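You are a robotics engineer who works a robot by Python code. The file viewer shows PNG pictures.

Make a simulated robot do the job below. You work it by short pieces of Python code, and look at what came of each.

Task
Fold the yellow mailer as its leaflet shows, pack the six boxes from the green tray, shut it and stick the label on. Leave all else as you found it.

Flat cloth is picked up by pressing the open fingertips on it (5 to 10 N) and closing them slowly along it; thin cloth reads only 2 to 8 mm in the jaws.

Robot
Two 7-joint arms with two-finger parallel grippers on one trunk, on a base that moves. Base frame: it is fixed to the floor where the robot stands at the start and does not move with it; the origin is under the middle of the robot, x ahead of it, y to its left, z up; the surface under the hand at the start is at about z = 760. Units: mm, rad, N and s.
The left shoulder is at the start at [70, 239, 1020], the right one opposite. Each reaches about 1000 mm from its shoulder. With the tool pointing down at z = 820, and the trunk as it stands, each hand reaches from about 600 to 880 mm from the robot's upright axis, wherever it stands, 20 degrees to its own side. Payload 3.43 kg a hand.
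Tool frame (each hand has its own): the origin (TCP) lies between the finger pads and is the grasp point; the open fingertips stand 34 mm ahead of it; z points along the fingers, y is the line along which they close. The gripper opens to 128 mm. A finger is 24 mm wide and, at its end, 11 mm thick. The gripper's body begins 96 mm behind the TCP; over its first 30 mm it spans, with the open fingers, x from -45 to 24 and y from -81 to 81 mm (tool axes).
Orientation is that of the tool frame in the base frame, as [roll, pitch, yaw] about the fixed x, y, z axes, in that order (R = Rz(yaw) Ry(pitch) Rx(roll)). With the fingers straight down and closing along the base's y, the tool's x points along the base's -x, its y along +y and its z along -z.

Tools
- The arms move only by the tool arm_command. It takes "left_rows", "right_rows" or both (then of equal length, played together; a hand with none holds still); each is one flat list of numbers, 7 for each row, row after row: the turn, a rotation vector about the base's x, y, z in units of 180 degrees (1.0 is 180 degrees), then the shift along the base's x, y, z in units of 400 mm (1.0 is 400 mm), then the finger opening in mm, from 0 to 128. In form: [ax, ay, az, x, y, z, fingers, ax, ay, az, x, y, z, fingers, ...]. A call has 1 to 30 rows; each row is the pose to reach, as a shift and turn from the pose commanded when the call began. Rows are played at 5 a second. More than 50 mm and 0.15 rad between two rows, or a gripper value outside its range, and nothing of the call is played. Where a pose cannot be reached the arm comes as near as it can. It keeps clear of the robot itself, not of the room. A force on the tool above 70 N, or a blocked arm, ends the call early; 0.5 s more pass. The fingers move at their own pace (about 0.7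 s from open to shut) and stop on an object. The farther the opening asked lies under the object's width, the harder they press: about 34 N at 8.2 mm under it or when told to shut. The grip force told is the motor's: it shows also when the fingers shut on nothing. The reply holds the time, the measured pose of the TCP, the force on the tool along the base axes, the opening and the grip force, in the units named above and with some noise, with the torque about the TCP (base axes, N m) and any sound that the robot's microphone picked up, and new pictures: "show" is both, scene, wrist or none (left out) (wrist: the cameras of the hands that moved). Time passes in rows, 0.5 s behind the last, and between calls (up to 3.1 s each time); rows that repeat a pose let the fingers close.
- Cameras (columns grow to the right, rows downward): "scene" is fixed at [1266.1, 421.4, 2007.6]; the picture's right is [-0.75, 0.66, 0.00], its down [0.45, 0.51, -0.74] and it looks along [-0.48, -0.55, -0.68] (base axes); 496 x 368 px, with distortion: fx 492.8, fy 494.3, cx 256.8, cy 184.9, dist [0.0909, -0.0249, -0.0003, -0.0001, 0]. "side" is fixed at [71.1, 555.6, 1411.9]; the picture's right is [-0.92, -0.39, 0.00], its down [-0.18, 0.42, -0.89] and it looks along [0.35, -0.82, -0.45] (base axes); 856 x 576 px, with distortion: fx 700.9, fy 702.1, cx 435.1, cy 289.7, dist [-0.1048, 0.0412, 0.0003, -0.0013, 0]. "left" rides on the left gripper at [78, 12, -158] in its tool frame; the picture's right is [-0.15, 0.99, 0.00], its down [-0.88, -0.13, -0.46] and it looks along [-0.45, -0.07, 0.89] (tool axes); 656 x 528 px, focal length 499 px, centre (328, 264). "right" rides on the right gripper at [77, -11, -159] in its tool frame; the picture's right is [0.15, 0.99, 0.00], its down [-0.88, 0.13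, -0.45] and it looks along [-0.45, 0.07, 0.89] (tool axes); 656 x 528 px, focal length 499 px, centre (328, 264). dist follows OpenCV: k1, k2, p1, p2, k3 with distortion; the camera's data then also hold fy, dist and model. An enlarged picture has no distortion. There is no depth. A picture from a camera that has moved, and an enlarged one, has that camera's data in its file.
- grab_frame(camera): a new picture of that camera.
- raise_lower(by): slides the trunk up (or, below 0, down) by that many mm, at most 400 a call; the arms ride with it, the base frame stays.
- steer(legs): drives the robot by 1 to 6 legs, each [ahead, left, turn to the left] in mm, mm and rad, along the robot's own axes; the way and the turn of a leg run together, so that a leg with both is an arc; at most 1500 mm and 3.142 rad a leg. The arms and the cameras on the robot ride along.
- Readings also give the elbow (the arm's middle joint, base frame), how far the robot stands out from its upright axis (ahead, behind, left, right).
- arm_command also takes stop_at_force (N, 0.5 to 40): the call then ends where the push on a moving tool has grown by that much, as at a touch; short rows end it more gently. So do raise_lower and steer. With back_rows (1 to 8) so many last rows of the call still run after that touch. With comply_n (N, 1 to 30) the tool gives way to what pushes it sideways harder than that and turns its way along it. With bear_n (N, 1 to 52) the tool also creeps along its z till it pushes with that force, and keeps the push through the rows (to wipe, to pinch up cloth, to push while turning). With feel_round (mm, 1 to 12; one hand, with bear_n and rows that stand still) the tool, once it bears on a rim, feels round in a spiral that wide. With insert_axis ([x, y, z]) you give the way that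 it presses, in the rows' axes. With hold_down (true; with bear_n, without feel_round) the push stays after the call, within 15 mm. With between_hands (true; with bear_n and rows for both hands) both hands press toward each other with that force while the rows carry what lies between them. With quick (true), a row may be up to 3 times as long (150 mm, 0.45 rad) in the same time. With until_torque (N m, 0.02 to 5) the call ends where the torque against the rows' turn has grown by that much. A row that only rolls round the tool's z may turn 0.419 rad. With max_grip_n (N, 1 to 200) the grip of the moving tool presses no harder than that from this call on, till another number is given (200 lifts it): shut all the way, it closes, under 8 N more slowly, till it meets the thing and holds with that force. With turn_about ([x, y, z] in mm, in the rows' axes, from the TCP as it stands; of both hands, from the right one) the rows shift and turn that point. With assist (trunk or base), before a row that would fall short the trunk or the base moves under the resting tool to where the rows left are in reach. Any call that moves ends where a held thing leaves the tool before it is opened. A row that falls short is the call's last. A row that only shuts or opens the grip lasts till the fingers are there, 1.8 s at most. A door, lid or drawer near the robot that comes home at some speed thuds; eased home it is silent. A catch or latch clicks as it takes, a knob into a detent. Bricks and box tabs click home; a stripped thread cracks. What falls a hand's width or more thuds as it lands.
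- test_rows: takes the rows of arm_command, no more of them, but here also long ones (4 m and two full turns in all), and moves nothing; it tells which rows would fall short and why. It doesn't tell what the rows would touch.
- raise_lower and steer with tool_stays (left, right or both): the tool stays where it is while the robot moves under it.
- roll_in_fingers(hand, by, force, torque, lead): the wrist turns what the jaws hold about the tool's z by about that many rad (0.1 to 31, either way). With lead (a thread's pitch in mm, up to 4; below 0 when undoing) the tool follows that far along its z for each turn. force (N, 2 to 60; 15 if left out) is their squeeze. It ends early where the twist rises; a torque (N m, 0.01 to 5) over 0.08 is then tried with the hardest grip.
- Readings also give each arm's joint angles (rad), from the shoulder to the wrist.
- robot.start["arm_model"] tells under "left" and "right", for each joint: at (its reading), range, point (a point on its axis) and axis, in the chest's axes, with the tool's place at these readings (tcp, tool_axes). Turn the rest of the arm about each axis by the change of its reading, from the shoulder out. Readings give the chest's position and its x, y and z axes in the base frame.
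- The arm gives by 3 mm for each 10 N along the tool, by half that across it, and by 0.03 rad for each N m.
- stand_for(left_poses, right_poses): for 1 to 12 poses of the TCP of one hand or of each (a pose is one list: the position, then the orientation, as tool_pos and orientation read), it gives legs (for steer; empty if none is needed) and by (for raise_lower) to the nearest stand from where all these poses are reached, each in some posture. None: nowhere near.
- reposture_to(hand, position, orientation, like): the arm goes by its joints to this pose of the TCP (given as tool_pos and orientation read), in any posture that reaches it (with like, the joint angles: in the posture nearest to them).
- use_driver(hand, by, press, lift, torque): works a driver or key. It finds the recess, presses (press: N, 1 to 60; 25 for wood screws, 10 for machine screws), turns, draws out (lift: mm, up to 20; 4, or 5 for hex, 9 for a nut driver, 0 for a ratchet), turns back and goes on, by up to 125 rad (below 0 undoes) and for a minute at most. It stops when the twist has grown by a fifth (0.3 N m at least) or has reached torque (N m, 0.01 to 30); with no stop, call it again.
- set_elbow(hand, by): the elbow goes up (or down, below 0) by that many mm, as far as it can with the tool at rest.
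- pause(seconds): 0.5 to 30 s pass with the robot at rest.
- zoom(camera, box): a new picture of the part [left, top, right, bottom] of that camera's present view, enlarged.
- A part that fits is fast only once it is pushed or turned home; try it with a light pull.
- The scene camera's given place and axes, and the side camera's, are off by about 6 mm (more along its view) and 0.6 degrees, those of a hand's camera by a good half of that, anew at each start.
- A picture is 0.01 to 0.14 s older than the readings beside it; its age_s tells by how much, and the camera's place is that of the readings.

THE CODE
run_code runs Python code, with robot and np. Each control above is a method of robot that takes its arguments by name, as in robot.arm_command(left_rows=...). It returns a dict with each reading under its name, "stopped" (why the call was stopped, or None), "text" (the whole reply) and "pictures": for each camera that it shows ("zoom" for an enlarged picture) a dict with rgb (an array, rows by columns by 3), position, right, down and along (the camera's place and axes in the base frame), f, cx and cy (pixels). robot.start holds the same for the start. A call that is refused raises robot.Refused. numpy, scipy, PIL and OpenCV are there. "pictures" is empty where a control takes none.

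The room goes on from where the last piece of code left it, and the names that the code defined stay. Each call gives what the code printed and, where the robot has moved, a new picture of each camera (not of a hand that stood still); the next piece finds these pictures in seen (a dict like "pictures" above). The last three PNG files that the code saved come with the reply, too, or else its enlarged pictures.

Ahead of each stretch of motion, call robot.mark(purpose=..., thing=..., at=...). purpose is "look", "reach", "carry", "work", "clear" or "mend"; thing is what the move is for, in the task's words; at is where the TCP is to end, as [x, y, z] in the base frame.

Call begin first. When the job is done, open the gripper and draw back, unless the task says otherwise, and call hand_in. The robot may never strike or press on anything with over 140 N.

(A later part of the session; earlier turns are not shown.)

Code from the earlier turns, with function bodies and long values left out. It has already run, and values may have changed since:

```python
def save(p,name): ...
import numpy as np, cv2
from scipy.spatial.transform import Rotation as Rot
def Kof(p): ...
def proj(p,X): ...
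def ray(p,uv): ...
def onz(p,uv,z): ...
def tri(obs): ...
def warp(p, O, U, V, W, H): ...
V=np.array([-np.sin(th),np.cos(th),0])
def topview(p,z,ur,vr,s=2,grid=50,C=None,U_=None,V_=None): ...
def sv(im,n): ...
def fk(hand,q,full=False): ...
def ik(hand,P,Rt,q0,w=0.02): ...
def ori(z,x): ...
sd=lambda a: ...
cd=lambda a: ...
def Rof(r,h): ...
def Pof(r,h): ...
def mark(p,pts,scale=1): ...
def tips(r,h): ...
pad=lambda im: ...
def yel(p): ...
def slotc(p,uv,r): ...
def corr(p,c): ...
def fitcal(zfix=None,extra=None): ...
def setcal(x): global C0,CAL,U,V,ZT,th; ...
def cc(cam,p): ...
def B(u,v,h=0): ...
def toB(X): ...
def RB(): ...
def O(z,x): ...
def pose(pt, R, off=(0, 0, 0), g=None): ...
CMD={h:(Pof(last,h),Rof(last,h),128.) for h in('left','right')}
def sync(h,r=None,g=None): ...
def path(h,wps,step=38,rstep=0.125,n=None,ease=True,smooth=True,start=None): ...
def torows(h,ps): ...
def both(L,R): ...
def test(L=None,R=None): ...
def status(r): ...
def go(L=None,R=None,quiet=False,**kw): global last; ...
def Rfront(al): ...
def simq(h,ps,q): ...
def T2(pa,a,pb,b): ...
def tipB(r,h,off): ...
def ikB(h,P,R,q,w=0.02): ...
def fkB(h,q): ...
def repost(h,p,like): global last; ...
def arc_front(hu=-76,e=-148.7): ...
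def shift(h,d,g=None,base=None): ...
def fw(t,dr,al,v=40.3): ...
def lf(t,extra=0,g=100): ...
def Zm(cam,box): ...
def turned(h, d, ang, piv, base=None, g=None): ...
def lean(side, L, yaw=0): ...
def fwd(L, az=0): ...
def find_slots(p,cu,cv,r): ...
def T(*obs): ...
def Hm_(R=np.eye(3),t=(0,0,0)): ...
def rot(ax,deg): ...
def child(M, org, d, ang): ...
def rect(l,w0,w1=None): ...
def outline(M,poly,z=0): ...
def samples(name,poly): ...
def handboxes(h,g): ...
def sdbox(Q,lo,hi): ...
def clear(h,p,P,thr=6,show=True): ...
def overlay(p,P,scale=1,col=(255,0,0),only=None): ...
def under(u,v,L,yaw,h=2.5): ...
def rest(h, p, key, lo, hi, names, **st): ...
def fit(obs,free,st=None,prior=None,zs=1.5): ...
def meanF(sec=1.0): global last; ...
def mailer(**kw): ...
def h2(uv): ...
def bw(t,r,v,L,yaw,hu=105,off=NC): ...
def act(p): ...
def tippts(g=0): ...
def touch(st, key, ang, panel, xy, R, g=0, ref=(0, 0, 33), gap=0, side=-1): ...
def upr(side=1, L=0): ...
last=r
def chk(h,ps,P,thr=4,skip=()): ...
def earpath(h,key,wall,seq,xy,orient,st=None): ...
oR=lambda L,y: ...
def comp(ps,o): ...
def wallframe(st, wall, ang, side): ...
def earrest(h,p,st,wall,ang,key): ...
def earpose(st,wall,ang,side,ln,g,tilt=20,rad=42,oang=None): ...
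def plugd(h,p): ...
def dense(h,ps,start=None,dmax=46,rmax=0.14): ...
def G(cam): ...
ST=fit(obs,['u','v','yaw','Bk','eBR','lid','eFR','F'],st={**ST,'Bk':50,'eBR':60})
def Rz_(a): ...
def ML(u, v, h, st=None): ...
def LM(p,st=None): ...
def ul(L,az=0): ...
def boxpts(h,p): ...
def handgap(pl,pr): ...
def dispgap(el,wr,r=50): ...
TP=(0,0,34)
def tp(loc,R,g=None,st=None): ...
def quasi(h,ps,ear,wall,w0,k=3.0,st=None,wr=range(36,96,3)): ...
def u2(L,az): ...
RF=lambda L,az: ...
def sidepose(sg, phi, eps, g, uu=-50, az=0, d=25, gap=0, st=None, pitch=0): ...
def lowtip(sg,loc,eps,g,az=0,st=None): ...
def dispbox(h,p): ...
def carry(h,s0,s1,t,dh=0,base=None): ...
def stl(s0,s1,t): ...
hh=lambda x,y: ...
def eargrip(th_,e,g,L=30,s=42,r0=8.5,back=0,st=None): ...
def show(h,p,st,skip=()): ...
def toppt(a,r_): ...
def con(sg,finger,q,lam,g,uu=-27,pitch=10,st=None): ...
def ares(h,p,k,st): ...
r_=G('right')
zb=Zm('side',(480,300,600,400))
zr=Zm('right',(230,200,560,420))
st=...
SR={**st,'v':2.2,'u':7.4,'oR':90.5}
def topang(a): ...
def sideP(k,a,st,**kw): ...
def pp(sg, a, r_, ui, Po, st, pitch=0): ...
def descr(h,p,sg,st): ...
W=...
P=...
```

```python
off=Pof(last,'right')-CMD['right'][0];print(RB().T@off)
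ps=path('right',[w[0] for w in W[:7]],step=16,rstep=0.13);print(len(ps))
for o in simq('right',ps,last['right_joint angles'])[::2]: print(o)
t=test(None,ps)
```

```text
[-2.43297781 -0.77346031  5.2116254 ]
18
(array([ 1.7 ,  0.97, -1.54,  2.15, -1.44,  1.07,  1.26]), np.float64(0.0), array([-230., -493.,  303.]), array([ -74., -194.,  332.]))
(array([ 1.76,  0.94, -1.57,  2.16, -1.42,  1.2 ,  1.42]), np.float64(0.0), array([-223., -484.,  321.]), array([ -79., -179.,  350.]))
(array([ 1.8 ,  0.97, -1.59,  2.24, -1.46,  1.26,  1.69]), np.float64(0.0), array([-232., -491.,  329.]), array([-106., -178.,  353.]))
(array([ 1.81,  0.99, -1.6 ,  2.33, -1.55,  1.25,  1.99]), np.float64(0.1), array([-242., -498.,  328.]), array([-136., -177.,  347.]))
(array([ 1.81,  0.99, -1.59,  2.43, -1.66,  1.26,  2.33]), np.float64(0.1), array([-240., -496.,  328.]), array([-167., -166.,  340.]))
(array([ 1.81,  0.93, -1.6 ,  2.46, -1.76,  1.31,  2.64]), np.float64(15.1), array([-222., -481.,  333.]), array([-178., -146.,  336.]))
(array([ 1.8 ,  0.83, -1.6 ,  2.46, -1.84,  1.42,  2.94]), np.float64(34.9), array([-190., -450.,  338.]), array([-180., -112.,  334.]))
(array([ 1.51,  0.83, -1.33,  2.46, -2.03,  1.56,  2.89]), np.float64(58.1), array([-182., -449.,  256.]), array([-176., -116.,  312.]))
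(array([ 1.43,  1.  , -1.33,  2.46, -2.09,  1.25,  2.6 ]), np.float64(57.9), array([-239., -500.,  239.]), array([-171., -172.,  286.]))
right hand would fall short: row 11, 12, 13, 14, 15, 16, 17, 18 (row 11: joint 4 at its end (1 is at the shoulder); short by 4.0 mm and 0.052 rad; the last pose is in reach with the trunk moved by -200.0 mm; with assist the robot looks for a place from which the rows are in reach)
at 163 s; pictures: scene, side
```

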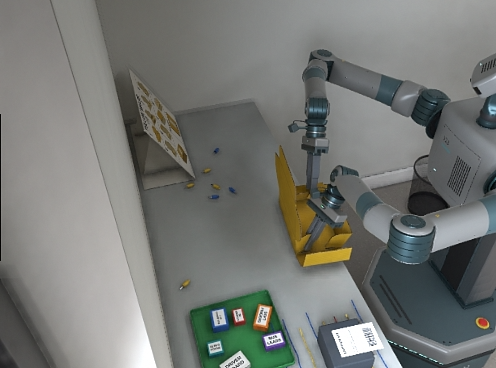

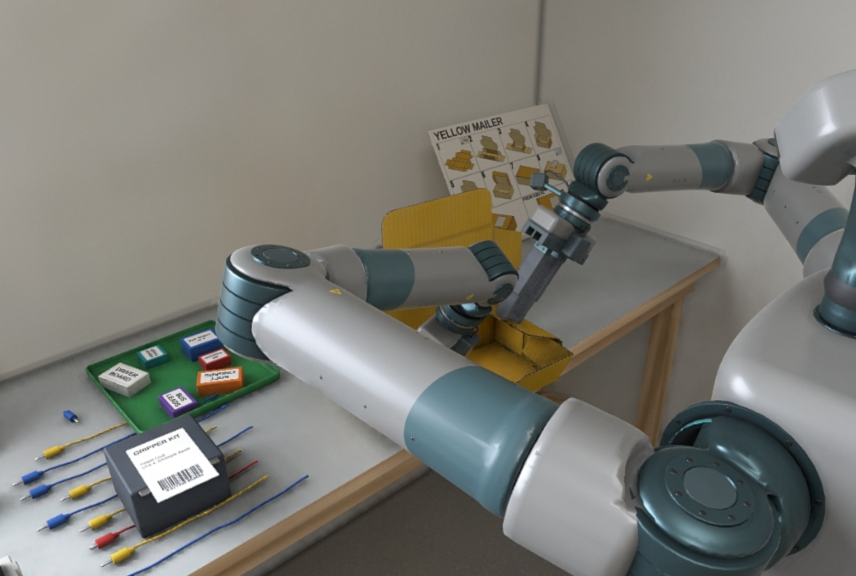

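```python
def pq(sg,a,r_,ui,Po,st,pitch=0,flip=-1):
    k='L' if sg>0 else 'R';q=toppt(a,r_);n=np.array([0,cd(a),sd(a)]);Pi0=np.array([ui,120.5-q[0],q[1]]);d=0;f=sg*flip
    for it in range(5):
        Pi=Pi0+n*d;m=lambda x:ML(x[0],sg*x[1],x[2],st)
        A,Bq=m(Pi),m(np.array(Po,float));y=(Bq-A);g=np.linalg.norm(y);y=y/g*(-f)
        z=np.array([0,0,-1.]);z=z-y*(z@y);z/=np.linalg.norm(z);x=np.cross(y,z)
        z,x=z*cd(pitch)+x*sd(pitch),x*cd(pitch)-z*sd(pitch)
        p=pose((A+Bq)/2,O(z,x),TP,g)
        pts=np.array([(xx,f*(g/2+yy),zz) for xx in(-11.5,11.5) for yy,zz in((0,34),(7,34),(10,32),(11.3,28))])
        X=np.array([LM(toB(p[0]+p[1]@t),st)*[1,sg,1] for t in pts]);d-=((X-Pi0)@n).min()
    return p
def pz(sg,a,r_,ui,R,g,st,flip=-1):
    q=toppt(a,r_);n=np.array([0,cd(a),sd(a)]);Pi0=np.array([ui,120.5-q[0],q[1]]);f=sg*flip
    p=pose(ML(ui,sg*Pi0[1],Pi0[2],st),R,(0,f*g/2,34),g)
    pts=np.array([(xx,f*(g/2+yy),zz) for xx in(-11.5,11.5) for yy,zz in((0,34),(7,34),(10,32),(11.3,28))])
    d=-((np.array([LM(toB(p[0]+p[1]@t),st)*[1,sg,1] for t in pts])-Pi0)@n).min()
    return pose(ML(ui,sg*(Pi0[1]+n[1]*d),Pi0[2]+n[2]*d,st),R,(0,f*g/2,34),g)
def rolled(lam,psi,pit,st):   # right hand leaning out by lam, pitched by pit, rolled by psi about its own axis
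    return Rz_(st['yaw'])@Rot.from_rotvec(V*np.radians(-pit)).as_matrix()@upr(-1,lam)@Rot.from_rotvec([0,0,-np.radians(psi)]).as_matrix()
W=[(pz(-1,62,55,-15,rolled(34,35,4,SR),24,SR),62,65),
 (pz(-1,59,53,-10,rolled(34,72,0,SR),24,SR),59,65),
 (pz(-1,58,52,-6,rolled(32,90,-1,SR),76,SR),58,65),
 (pq(-1,58,52,-4,(-118,92,82),SR,30),58,65),
 (pq(-1,58,52,-4,(-114,96,61),SR,28),58,65),
 (pq(-1,58,52,-4,(-99,96,58),SR,27),58,72),
 (pq(-1,62,52,-4,(-81,96,58),SR,26),62,87),
 (pq(-1,82,52,-4,(-82,96,57),SR,18),82,87),
 (pq(-1,102,52,-6,(-82.5,97,55),SR,12),102,87),
 (pq(-1,102,52,-12,(-93,126,56),SR,8),102,85),
 (pq(-1,102,52,-16,(-62,141,56),SR,3),102,85),
 (pq(-1,108,52,-16,(-16,133,54),SR,0),108,85)]
for p,a_,F_ in W:
    P=sideP('R',a_,SR,F=F_,eFR=92);print(*descr('right',p,1,SR),handgap(CMD['left'],p),clear('right',p,P,5))
ps=path('right',[w[0] for w in W[:7]],step=18,rstep=0.14);print(len(ps));ps2=path('right',[w[0] for w in W[7:]],step=14,rstep=0.14,start=ps[-1]);print(len(ps2))
for o in simq('right',ps+ps2,last['right_joint angles'])[::3]: print(o)
t=test(None,ps+ps2[:30-len(ps)])
```

```text
out [-29. -57. 115.] in [-15. -74. 105.] g 24 z [ 0.06  0.56 -0.83] 29.0 [('iR', 'f+', 0.5), ('iR', 'f-', 2.6)]
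out [-33. -70. 110.] in [-10. -76. 106.] g 24 z [ 0.    0.56 -0.83] 42.0 [('iR', 'f+', 0.7), ('iR', 'f-', 1.3)]
out [-82. -78. 107.] in [ -6. -78. 105.] g 76 z [-0.01  0.53 -0.85] 59.0 [('iR', 'f+', 0.8)]
out [-118.  -92.   82.] in [ -4. -78. 106.] g 117 z [ 0.11  0.52 -0.85] 59.0 [('iR', 'f+', 1.1)]
out [-114.  -96.   61.] in [ -4. -78. 106.] g 120 z [ 0.25  0.52 -0.82] 59.0 [('iR', 'f+', 1.4)]
out [-99. -96.  58.] in [ -4. -78. 106.] g 108 z [ 0.31  0.52 -0.8 ] 59.0 [('F', 'f-', 0.2), ('eFR', 'f-', 1.6), ('iR', 'f+', 1.1)]
out [-81. -96.  58.] in [ -4. -76. 103.] g 91 z [ 0.31  0.54 -0.78] 56.0 [('F', 'f-', -2.8), ('eFR', 'f-', 1.2), ('oR', 'f-', 4.3), ('iR', 'f+', 0.9)]
out [-82. -96.  57.] in [ -4. -70.  88.] g 88 z [ 0.22  0.4  -0.89] 46.0 [('F', 'f-', -1.9), ('eFR', 'f-', 2.0), ('oR', 'f-', 4.8), ('iR', 'f+', 1.2)]
out [-82. -97.  55.] in [ -6. -68.  73.] g 84 z [ 0.12  0.27 -0.96] 26.0 [('F', 'f-', -1.8), ('eFR', 'f-', 2.9), ('oR', 'f-', 4.9), ('iR', 'f+', 0.3)]
out [ -93. -126.   56.] in [-12. -68.  72.] g 101 z [ 0.05  0.2  -0.98] 32.0 [('iR', 'f+', 0.2)]
out [ -62. -141.   56.] in [-16. -69.  70.] g 87 z [ 0.04  0.17 -0.99] 43.0 [('iR', 'f+', 0.5)]
out [ -16. -133.   54.] in [-16. -70.  64.] g 63 z [-0.    0.15 -0.99] 46.0 [('iR', 'f+', 0.7)]
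18
14
(array([ 1.69,  0.96, -1.53,  2.14, -1.43,  1.06,  1.19]), np.float64(0.0), array([-226., -489.,  301.]), array([ -72., -190.,  332.]))
(array([ 1.66,  0.98, -1.49,  2.1 , -1.34,  1.09,  0.73]), np.float64(0.0), array([-231., -494.,  293.]), array([ -62., -205.,  333.]))
(array([ 1.62,  0.98, -1.45,  2.06, -1.29,  1.13,  0.3 ]), np.float64(0.0), array([-232., -495.,  285.]), array([ -51., -214.,  332.]))
(array([ 1.59,  0.98, -1.42,  2.03, -1.26,  1.17, -0.1 ]), np.float64(0.0), array([-230., -494.,  279.]), array([ -42., -217.,  332.]))
(array([ 1.59,  1.01, -1.4 ,  2.15, -1.32,  1.19, -0.36]), np.float64(0.0), array([-239., -501.,  279.]), array([ -76., -210.,  334.]))
(array([ 1.55,  1.09, -1.41,  2.38, -1.68,  1.09, -0.36]), np.float64(0.1), array([-267., -521.,  267.]), array([-148., -207.,  304.]))
(array([ 1.55,  1.05, -1.43,  2.35, -1.73,  1.11, -0.47]), np.float64(0.0), array([-255., -513.,  267.]), array([-137., -197.,  301.]))
(array([ 1.65,  0.86, -1.5 ,  2.19, -1.52,  1.38, -0.55]), np.float64(0.0), array([-193., -460.,  295.]), array([ -84., -141.,  324.]))
(array([ 1.68,  0.85, -1.53,  2.14, -1.46,  1.44, -0.95]), np.float64(0.0), array([-190., -456.,  304.]), array([ -70., -141.,  329.]))
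(array([ 1.7 ,  0.83, -1.56,  2.08, -1.44,  1.45, -1.36]), np.float64(0.0), array([-186., -451.,  308.]), array([ -52., -141.,  329.]))
(array([ 1.7 ,  0.8 , -1.58,  2.01, -1.42,  1.46, -1.75]), np.float64(0.0), array([-178., -442.,  310.]), array([ -30., -138.,  326.]))
every row is in reach
at 163 s; pictures: scene, side
```

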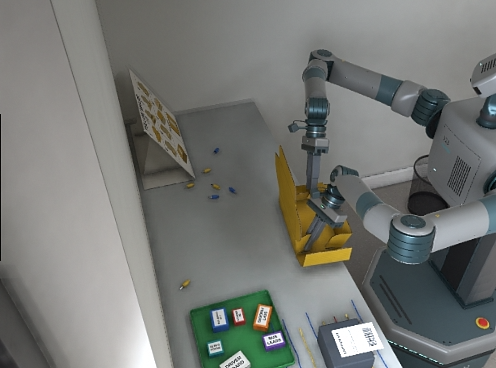

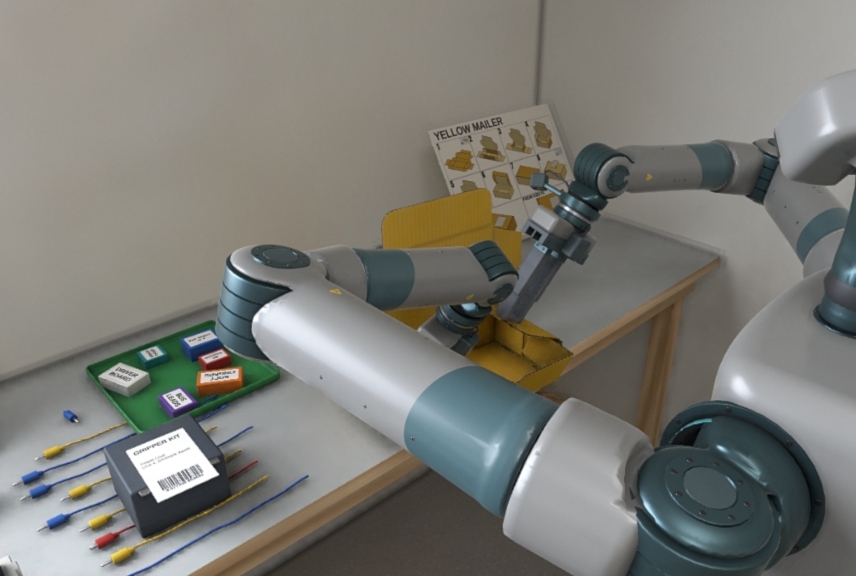

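```python
def quant(ps,g0):
    out=[];g=g0
    for i,p in enumerate(ps):
        if abs(p[2]-g)>=3.2: g=p[2]
        out.append((p[0],p[1],g))
    return out
oR_=RB()@np.array([-2,-0.8,1.8])
W[6]=(pq(-1,62,52,-4,(-83.5,96,58),SR,26),62,87)
ps=quant(path('right',comp([w[0] for w in W[:7]],oR_),step=17,rstep=0.13),24);print([round(p[2]) for p in ps])
robot.mark(purpose='work',thing='front wall (upright under the inner wall)',at=[float(v) for v in ps[-1][0]])
r=go(None,ps);g=r['right_grip_width']
print(LM(tipB(r,'right',(0,-g/2,34)),SR).round(1),LM(tipB(r,'right',(0,g/2,34)),SR).round(1))
P=sideP('R',62,SR,F=87,eFR=92)
za=Zm('side',(440,250,620,400));r_=G('right');zc=Zm('scene',(240,140,380,280))
sv(overlay(za,P),'a.png');sv(overlay(r_,P),'c.png');sv(overlay(zc,P,2),'b.png')
```

```text
[24, 24, 24, 24, 24, 24, 24, 24, 24, 24, 34, 53, 73, 92, 111, 118, 118, 105, 93]
left tcp [44.  96.2 37.9] cmd [44.  96.3 37.9] z [ 0.469  0.143 -0.872] x [0.839 0.237 0.49 ] F [ 2.7  0.5 24.9] M [ 0.17 -0.01  0.05] w 2.4 gf 19.9 q [1.742, 0.236, -1.812, 1.908, -1.955, 1.527, 1.981]
right tcp [-59.1 -91.9 108.1] cmd [-57.4 -93.3 105.4] z [ 0.367  0.491 -0.79 ] x [-0.317  0.864  0.39 ] F [-4.   0.6  2.4] M [ 0.1   0.12 -0.03] w 93.7 gf 0.7 q [1.566, 1.089, -1.431, 2.388, -1.745, 1.058, -0.44]
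t 167.7 chest [-119.3, -34.9, 1017.0] stopped: None ['left_still pressing with: 24', "right joints allow a turn about the tool's z of: [3.491, -2.618]"]
[-84.  -93.6  59.1] [ -3.9 -73.4 103.4]
at 168 s; pictures: scene, right, side, a.png, c.png, b.png
```

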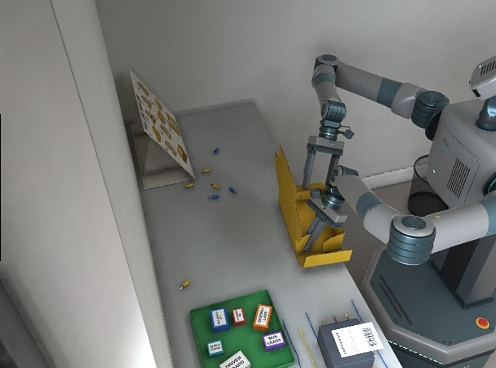

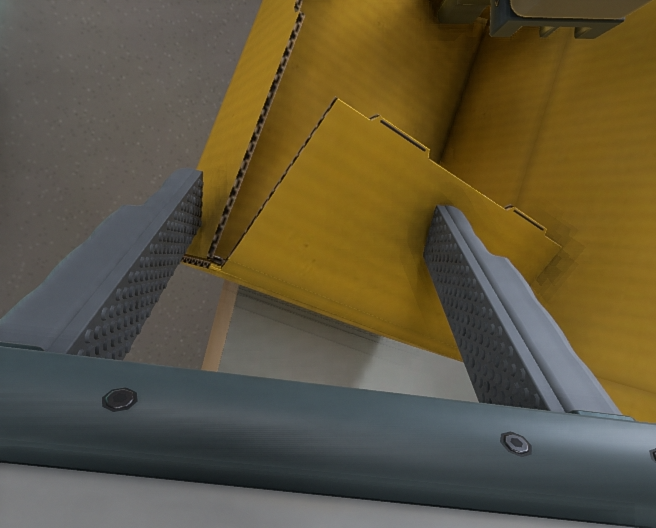

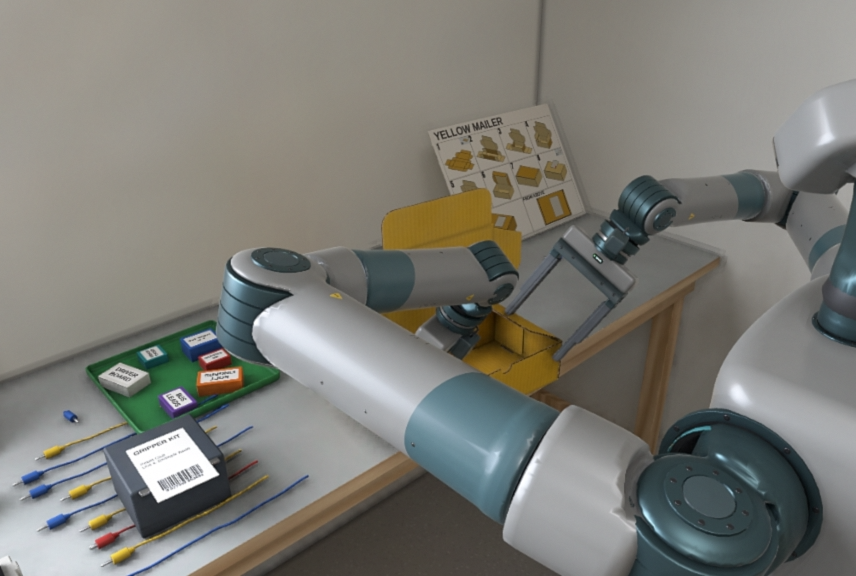

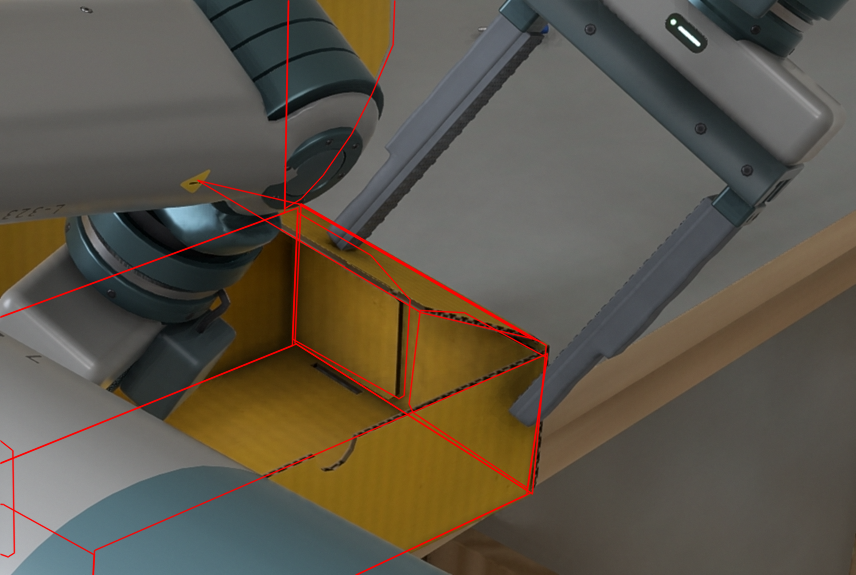

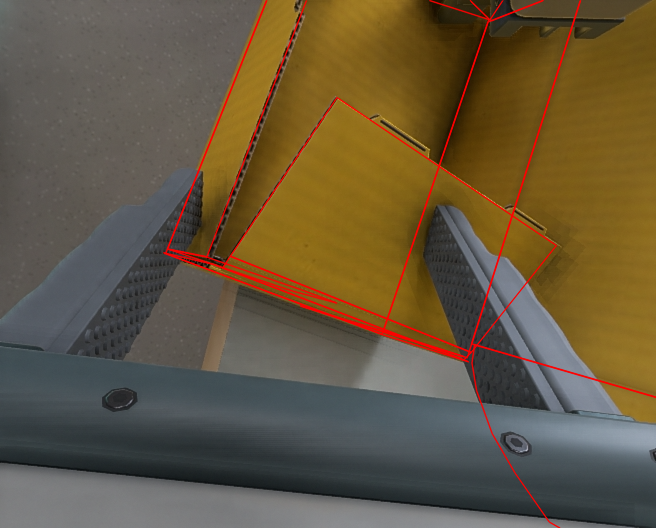

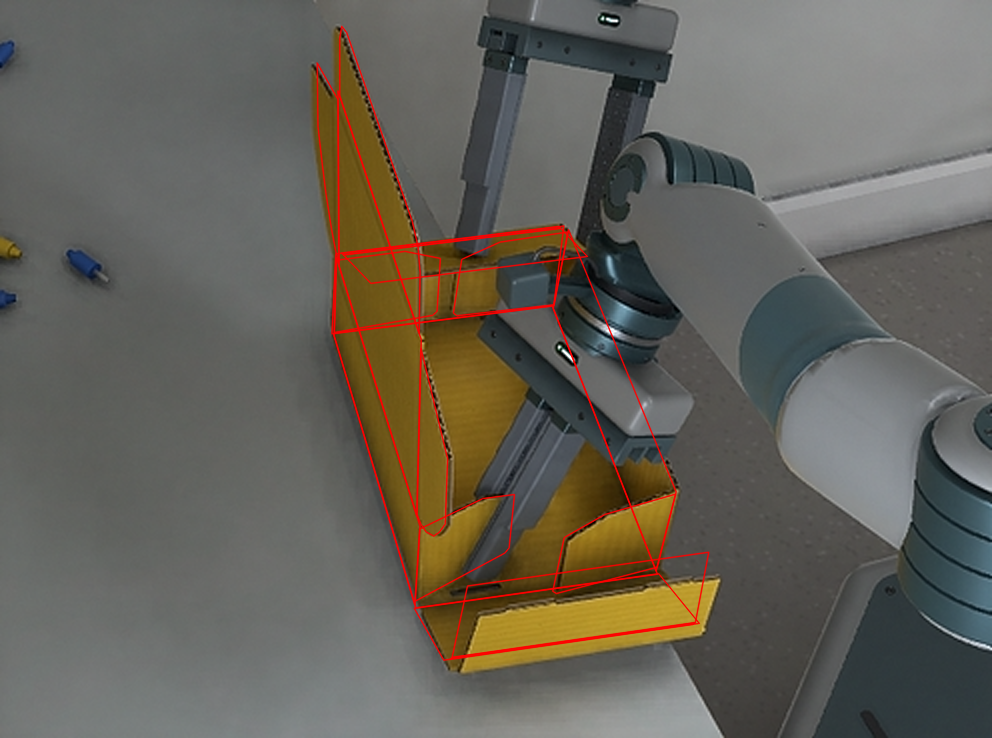

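```python
oR_=RB()@np.array([-1.2,1.2,1.5])
W2=[pq(-1,82,53,-4,(-83.5,96,57),SR,19),pq(-1,104,53,-6,(-84,97,55),SR,13),pq(-1,104,53,-12,(-95,126,56),SR,8),pq(-1,104,53,-14,(-62,144,56),SR,3),pq(-1,108,52,-12,(-12,136,53),SR,0)]
print([handgap(CMD['left'],p) for p in W2])
ps=quant(path('right',comp(W2,oR_),step=13,rstep=0.125),CMD['right'][2]);print([round(p[2]) for p in ps])
robot.mark(purpose='work',thing='right inner wall (roll over)',at=[float(v) for v in ps[-1][0]])
r=go(None,ps);g=r['right_grip_width']
print(LM(tipB(r,'right',(0,-g/2,34)),SR).round(1),LM(tipB(r,'right',(0,g/2,34)),SR).round(1))
P=sideP('R',108,SR,F=85,eFR=92)
za=Zm('side',(440,250,620,400));r_=G('right');zc=Zm('scene',(240,140,380,280))
sv(overlay(za,P),'a.png');sv(overlay(r_,P),'c.png');sv(overlay(zc,P,2),'b.png')
```

```text
[49.0, 29.0, 30.0, 42.0, 47.0]
[93, 90, 90, 86, 93, 100, 100, 100, 94, 94, 86, 82, 77, 72, 69, 69]
left tcp [44.  96.1 37.9] cmd [44.  96.3 37.9] z [ 0.469  0.144 -0.871] x [0.838 0.238 0.491] F [ 2.3  1.3 24.1] M [ 0.15 -0.02  0.04] w 2.4 gf 19.5 q [1.74, 0.234, -1.813, 1.909, -1.958, 1.527, 1.986]
right tcp [ -18.  -105.2   93.9] cmd [ -16.9 -105.2   90.3] z [ 0.02   0.158 -0.987] x [-0.993  0.122 -0.001] F [-0.7  0.8  1.8] M [0.05 0.01 0.02] w 68.1 gf 0.6 q [1.642, 0.801, -1.475, 1.991, -1.428, 1.529, -1.813]
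t 171.5 chest [-119.4, -36.4, 1019.1] stopped: None ['left_still pressing with: 24', "right joints allow a turn about the tool's z of: [4.887, -1.047]"]
[ -11.7 -137.9   54.9] [-11.9 -70.7  65.8]
at 172 s; pictures: scene, right, side, a.png, c.png, b.png
```

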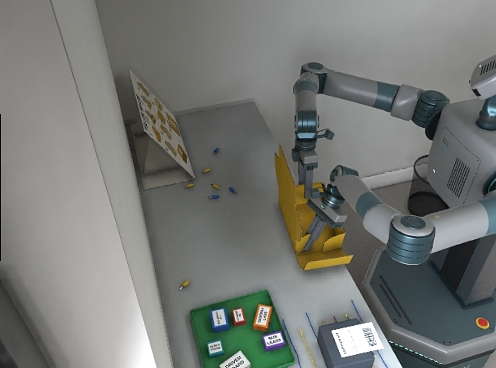

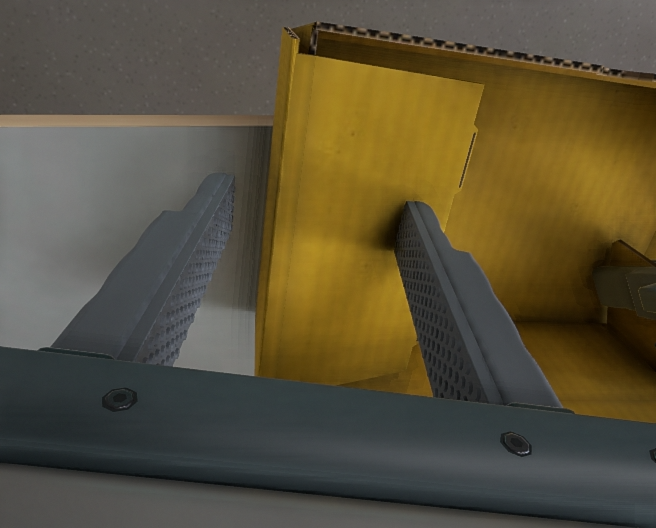

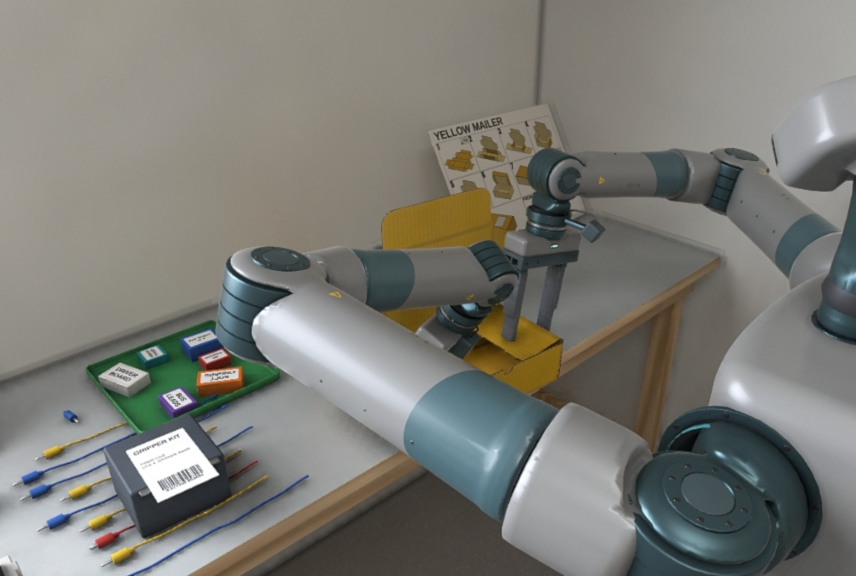

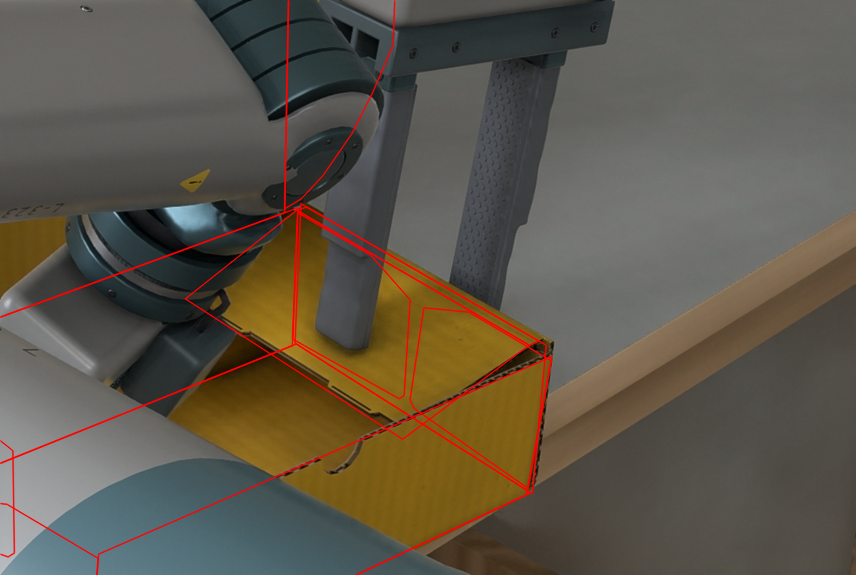

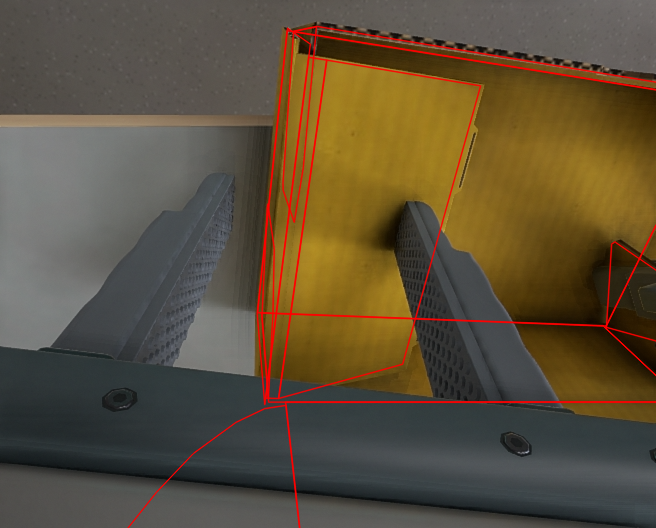

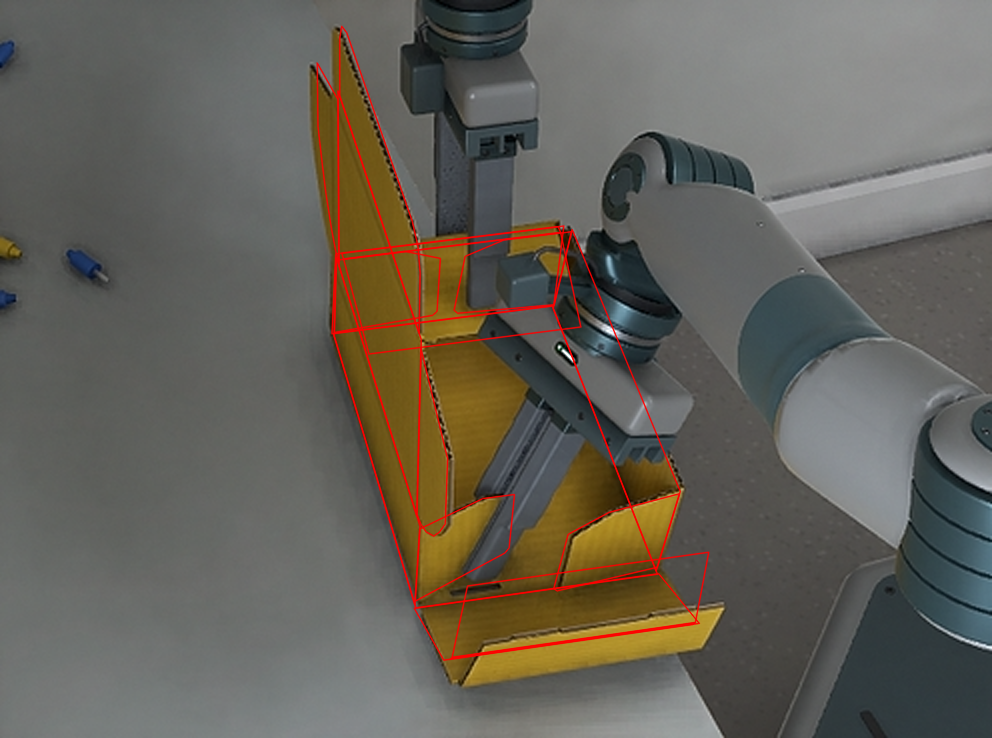

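```python
def strad(sg,a,r_,m,lam,ui,st,flip=-1,pitch=0):
    q=toppt(a,r_);return pq(sg,a,r_,ui,(ui,120.5+m,q[1]-(q[0]+m)*np.tan(np.radians(lam))),st,pitch,flip)
oR_=RB()@np.array([-1.0,0,2.8])
W3=[strad(-1,a_,52,m,lam,-10,SR) for a_,m,lam in[(122,9,7),(136,5.5,5),(150,4,3),(162,3.2,1.5),(171,2.6,0)]]
for p in W3: print(*descr('right',p,1,SR),handgap(CMD['left'],p))
ps=quant(path('right',comp(W3,oR_),n=9),CMD['right'][2]);print([round(p[2]) for p in ps])
robot.mark(purpose='work',thing='right inner wall (roll over)',at=[float(v) for v in ps[-1][0]])
r=go(None,ps,max_grip_n=200);g=r['right_grip_width']
print(LM(tipB(r,'right',(0,-g/2,34)),SR).round(1),LM(tipB(r,'right',(0,g/2,34)),SR).round(1))
P=sideP('R',171,SR,F=85,eFR=91)
za=Zm('side',(440,250,620,400));r_=G('right');zc=Zm('scene',(240,140,380,280))
sv(za['rgb'].astype(np.uint8),'a.png');sv(overlay(r_,P),'c.png');sv(overlay(zc,P,2),'b.png')
```

```text
out [ -10. -130.   46.] in [-10. -75.  53.] g 55 z [-0.    0.12 -0.99] 42.0
out [ -10. -126.   40.] in [-10. -81.  43.] g 45 z [ 0.    0.09 -1.  ] 35.0
out [ -10. -124.   34.] in [-10. -90.  36.] g 34 z [ 0.    0.05 -1.  ] 32.0
out [ -10. -124.   32.] in [-10. -99.  32.] g 25 z [ 0.    0.03 -1.  ] 33.0
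out [ -10. -123.   31.] in [ -10. -106.   31.] g 17 z [ 0.  0. -1.] 32.0
[64, 57, 50, 44, 38, 32, 25, 20, 20]
left tcp [44.  96.2 37.9] cmd [44.  96.3 37.9] z [ 0.47   0.142 -0.871] x [0.838 0.238 0.491] F [ 2.2 -1.1 23.6] M [ 0.15 -0.02  0.08] w 2.4 gf 20.3 q [1.74, 0.232, -1.813, 1.908, -1.96, 1.527, 1.984]
right tcp [ -16.  -105.5   68.9] cmd [ -15.8 -110.1   61.7] z [ 0.004  0.015 -1.   ] x [-0.993  0.122 -0.002] F [ 0.5  6.2 10.8] M [ 0.36 -0.12 -0.01] w 22.0 gf 10.7 q [1.642, 0.731, -1.538, 1.974, -1.491, 1.607, -1.766]
t 173.7 chest [-117.9, -33.7, 1019.6] stopped: None ['left_still pressing with: 24', "right joints allow a turn about the tool's z of: [4.712, -1.222]"]
[  -9.7 -120.3   34.7] [ -9.7 -98.3  35.1]
at 174 s; pictures: scene, right, side, a.png, c.png, b.png
```

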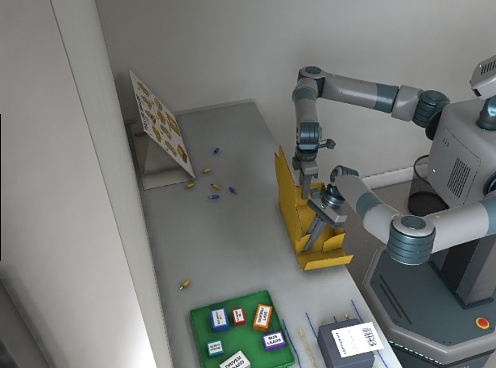

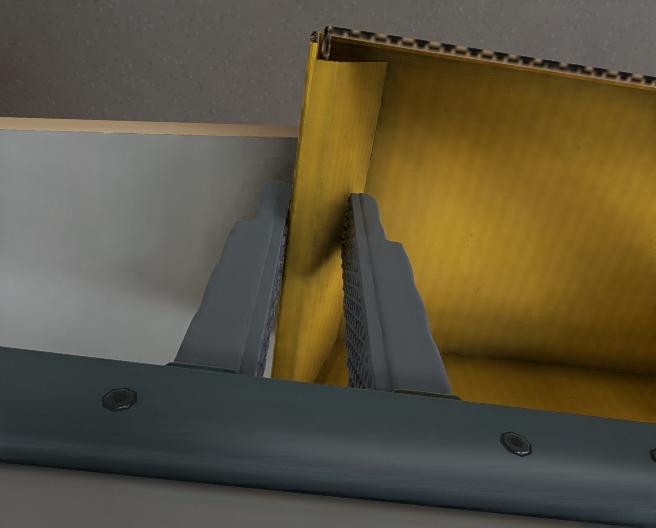

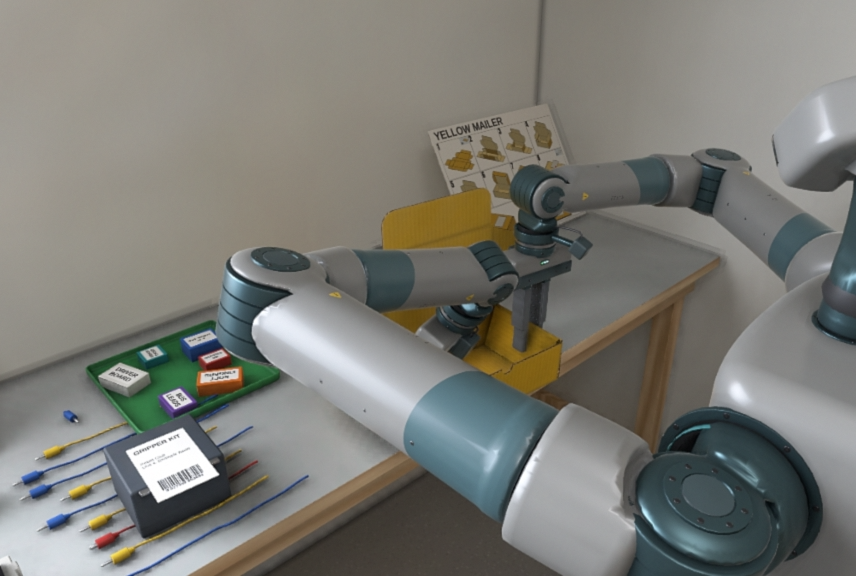

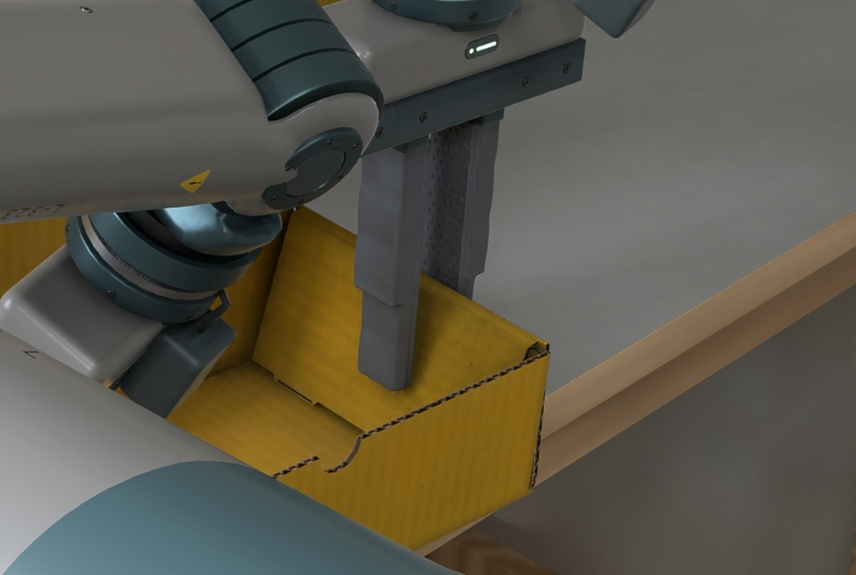

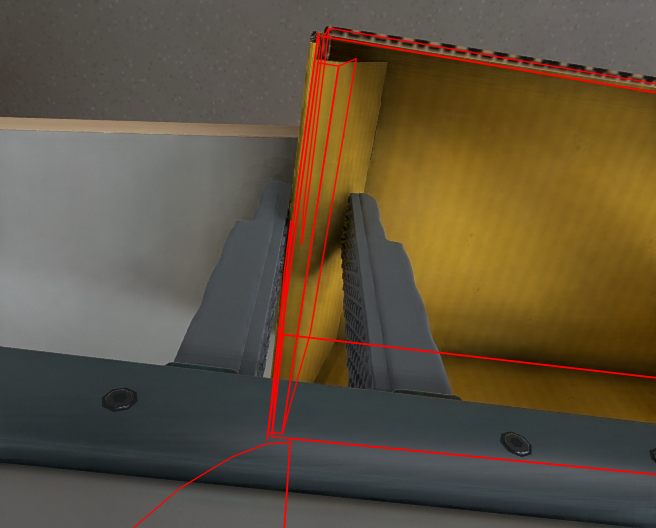

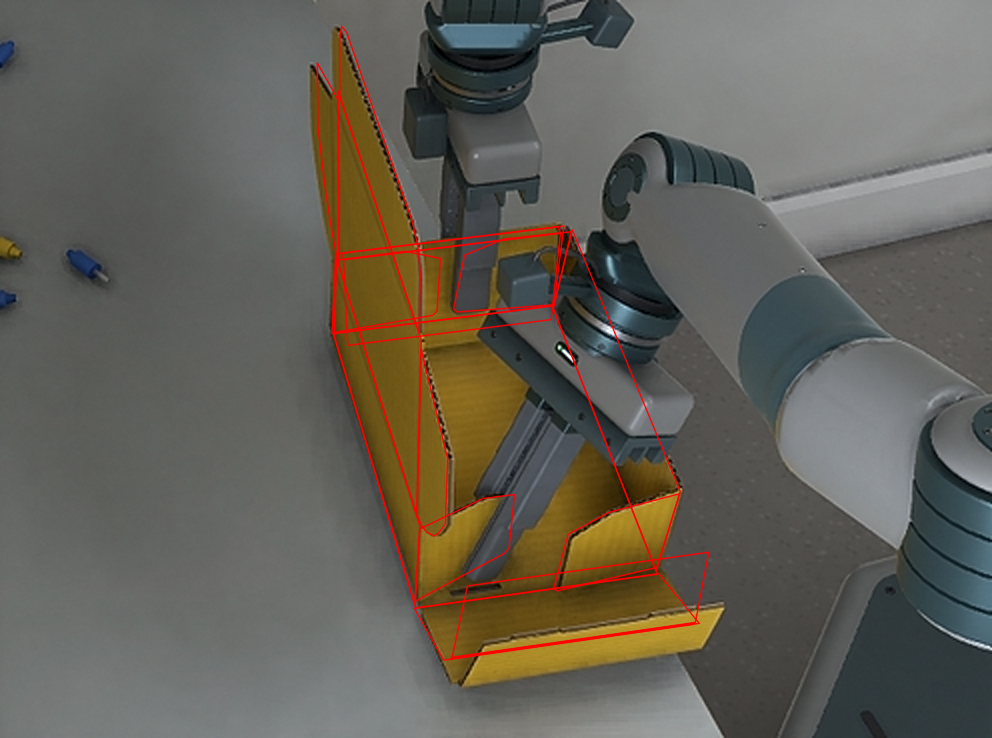

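```python
d=lambda du,dv,dh:(lambda q:(q[0]-SR['u'],q[1]-SR['v'],dh))(ML(du,dv,0,SR))
ps=[shift('right',d(0,-0.3,3.5),g=15),shift('right',d(0,-1.5,5),g=10),shift('right',d(0,-3,5.5),g=4),shift('right',d(0,-3.5,5.5),g=0),shift('right',d(0,-3.5,5.5),g=0)]
robot.mark(purpose='work',thing='right inner wall (tabs into slots)',at=[float(v) for v in ps[-1][0]])
r=go(None,ps);g=r['right_grip_width']
print(LM(tipB(r,'right',(0,-g/2,34)),SR).round(1),LM(tipB(r,'right',(0,g/2,34)),SR).round(1))
za=Zm('side',(460,290,590,400));r_=G('right')
sv(cv2.convertScaleAbs(za['rgb'].astype(np.uint8),alpha=1.5),'a.png')
```

```text
left tcp [43.9 96.  37.9] cmd [44.  96.3 37.9] z [ 0.47   0.142 -0.871] x [0.838 0.238 0.491] F [ 1.5 -1.4 24.8] M [0.2  0.03 0.06] w 2.4 gf 20.1 q [1.74, 0.232, -1.813, 1.909, -1.96, 1.527, 1.986]
right tcp [ -16.8 -108.6   68.5] cmd [ -16.3 -113.6   67.2] z [ 0.005  0.023 -1.   ] x [-0.993  0.119 -0.002] F [ 2.9  9.7 -0.3] M [ 0.75 -0.22  0.18] w 19.1 gf 30.6 q [1.641, 0.744, -1.532, 1.981, -1.489, 1.602, -1.772]
t 174.7 chest [-117.0, -34.9, 1019.9] stopped: None ['left_still pressing with: 24', "right joints allow a turn about the tool's z of: [4.712, -1.222]"]
[ -10.  -121.7   34.3] [ -10.1 -102.6   34.7]
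at 175 s; pictures: scene, right, side, a.png
```

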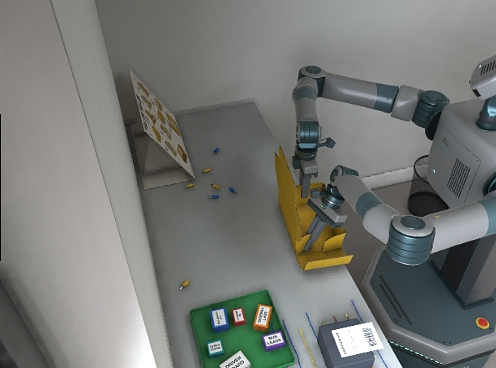

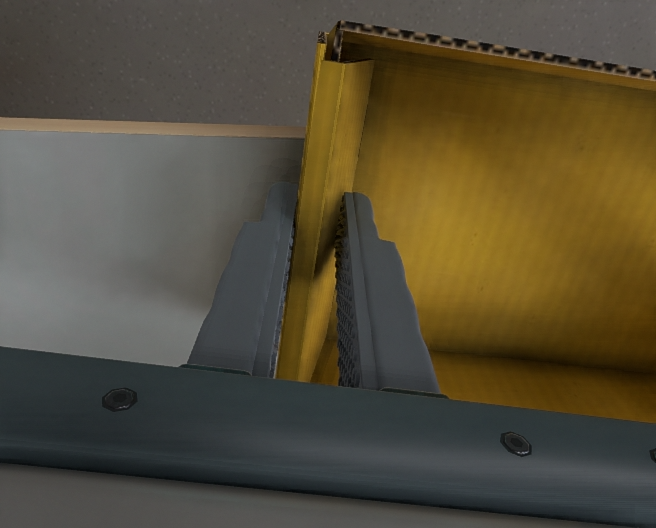

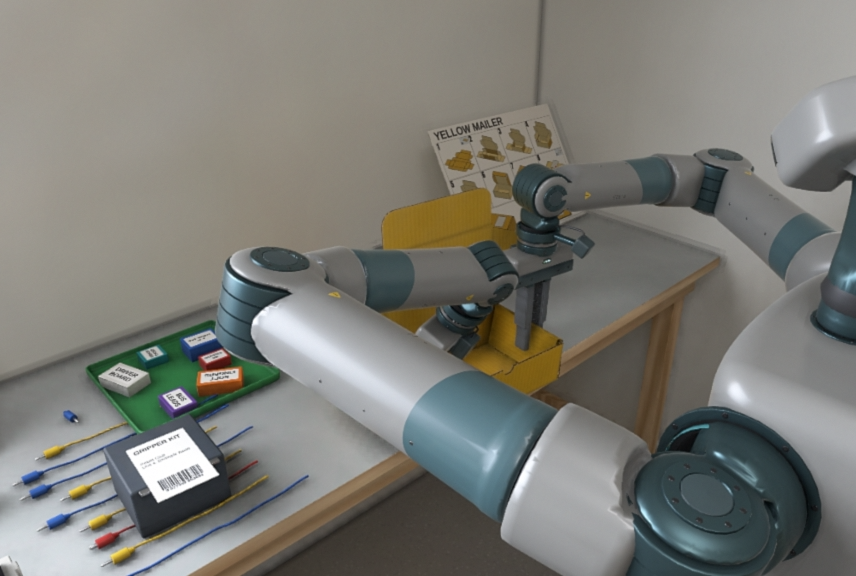

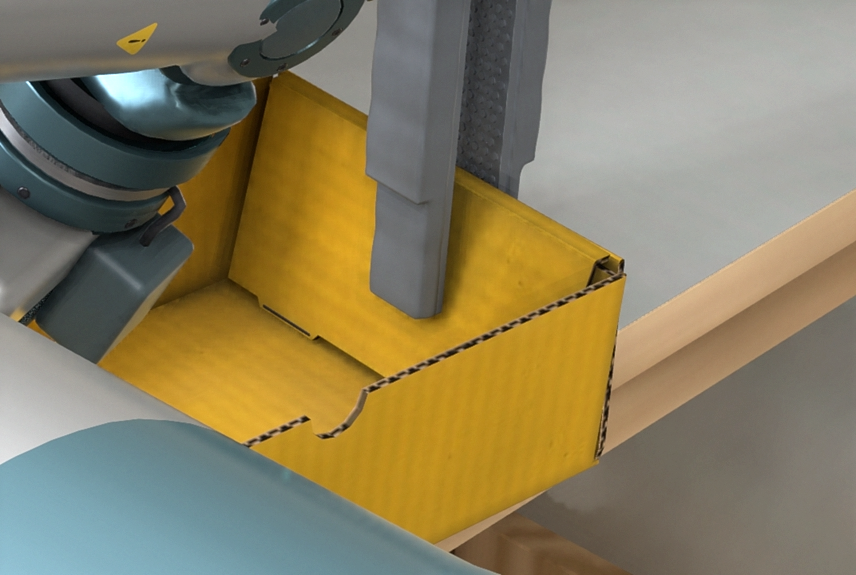

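```python
z1=Zm('right',(290,10,410,106));z2=Zm('side',(545,320,569,350));z3=Zm('side',(485,330,530,365));z4=Zm('right',(260,280,400,392))
f=lambda z,s:cv2.resize(cv2.convertScaleAbs(z['rgb'].astype(np.uint8),alpha=1.6),s)
sv(np.hstack([f(z1,(656,528)),f(z4,(656,528))]),'a.png');sv(f(z3,(740,576)),'b.png')
st=fit([(za,'iR',(70.5,70.5),(229,278),-1.5),(za,'iR',(74,26.5),(310,339),-1.5),(za,'iR',(74,54),(262,306),-1.5),(za,'iR',(0,-73.5),(596,263),-1.5),(za,'oR',(74.5,-77.5),(622,262),0),(za,'iR',(0,73.5),(275,75),-1.5),(r_,'iR',(0,-73.5),(345,62),-1.5),(r_,'iR',(70.5,-70.5),(374,60),-1.5),(r_,'oR',(74.5,-77.5),(322,36),0),(r_,'F',(72.5,118),(340,24),0)],['oR','s1R','s2R','F','v'],{**SR,'s1R':100,'s2R':62,'F':85})
P=mailer(**st);sv(overlay(za,P),'c.png');print([LM(x,st).round(1) for x in outline(*P['iR'])])
```

```text
{'oR': 88.5, 's1R': 100.2, 's2R': 65.6, 'F': 84.6, 'v': 2.8} res [1.5 2.1 0.4 0.4 0.6 1.6 0.4 2.7 2.6 0.1]
[array([ -73.3, -116.4,   75.2]), array([-70.5, -97.4,   7.3]), array([ 70.5, -97.4,   6.9]), array([  73.7, -116.4,   74.8])]
at 176 s; pictures: a.png, b.png, c.png
```

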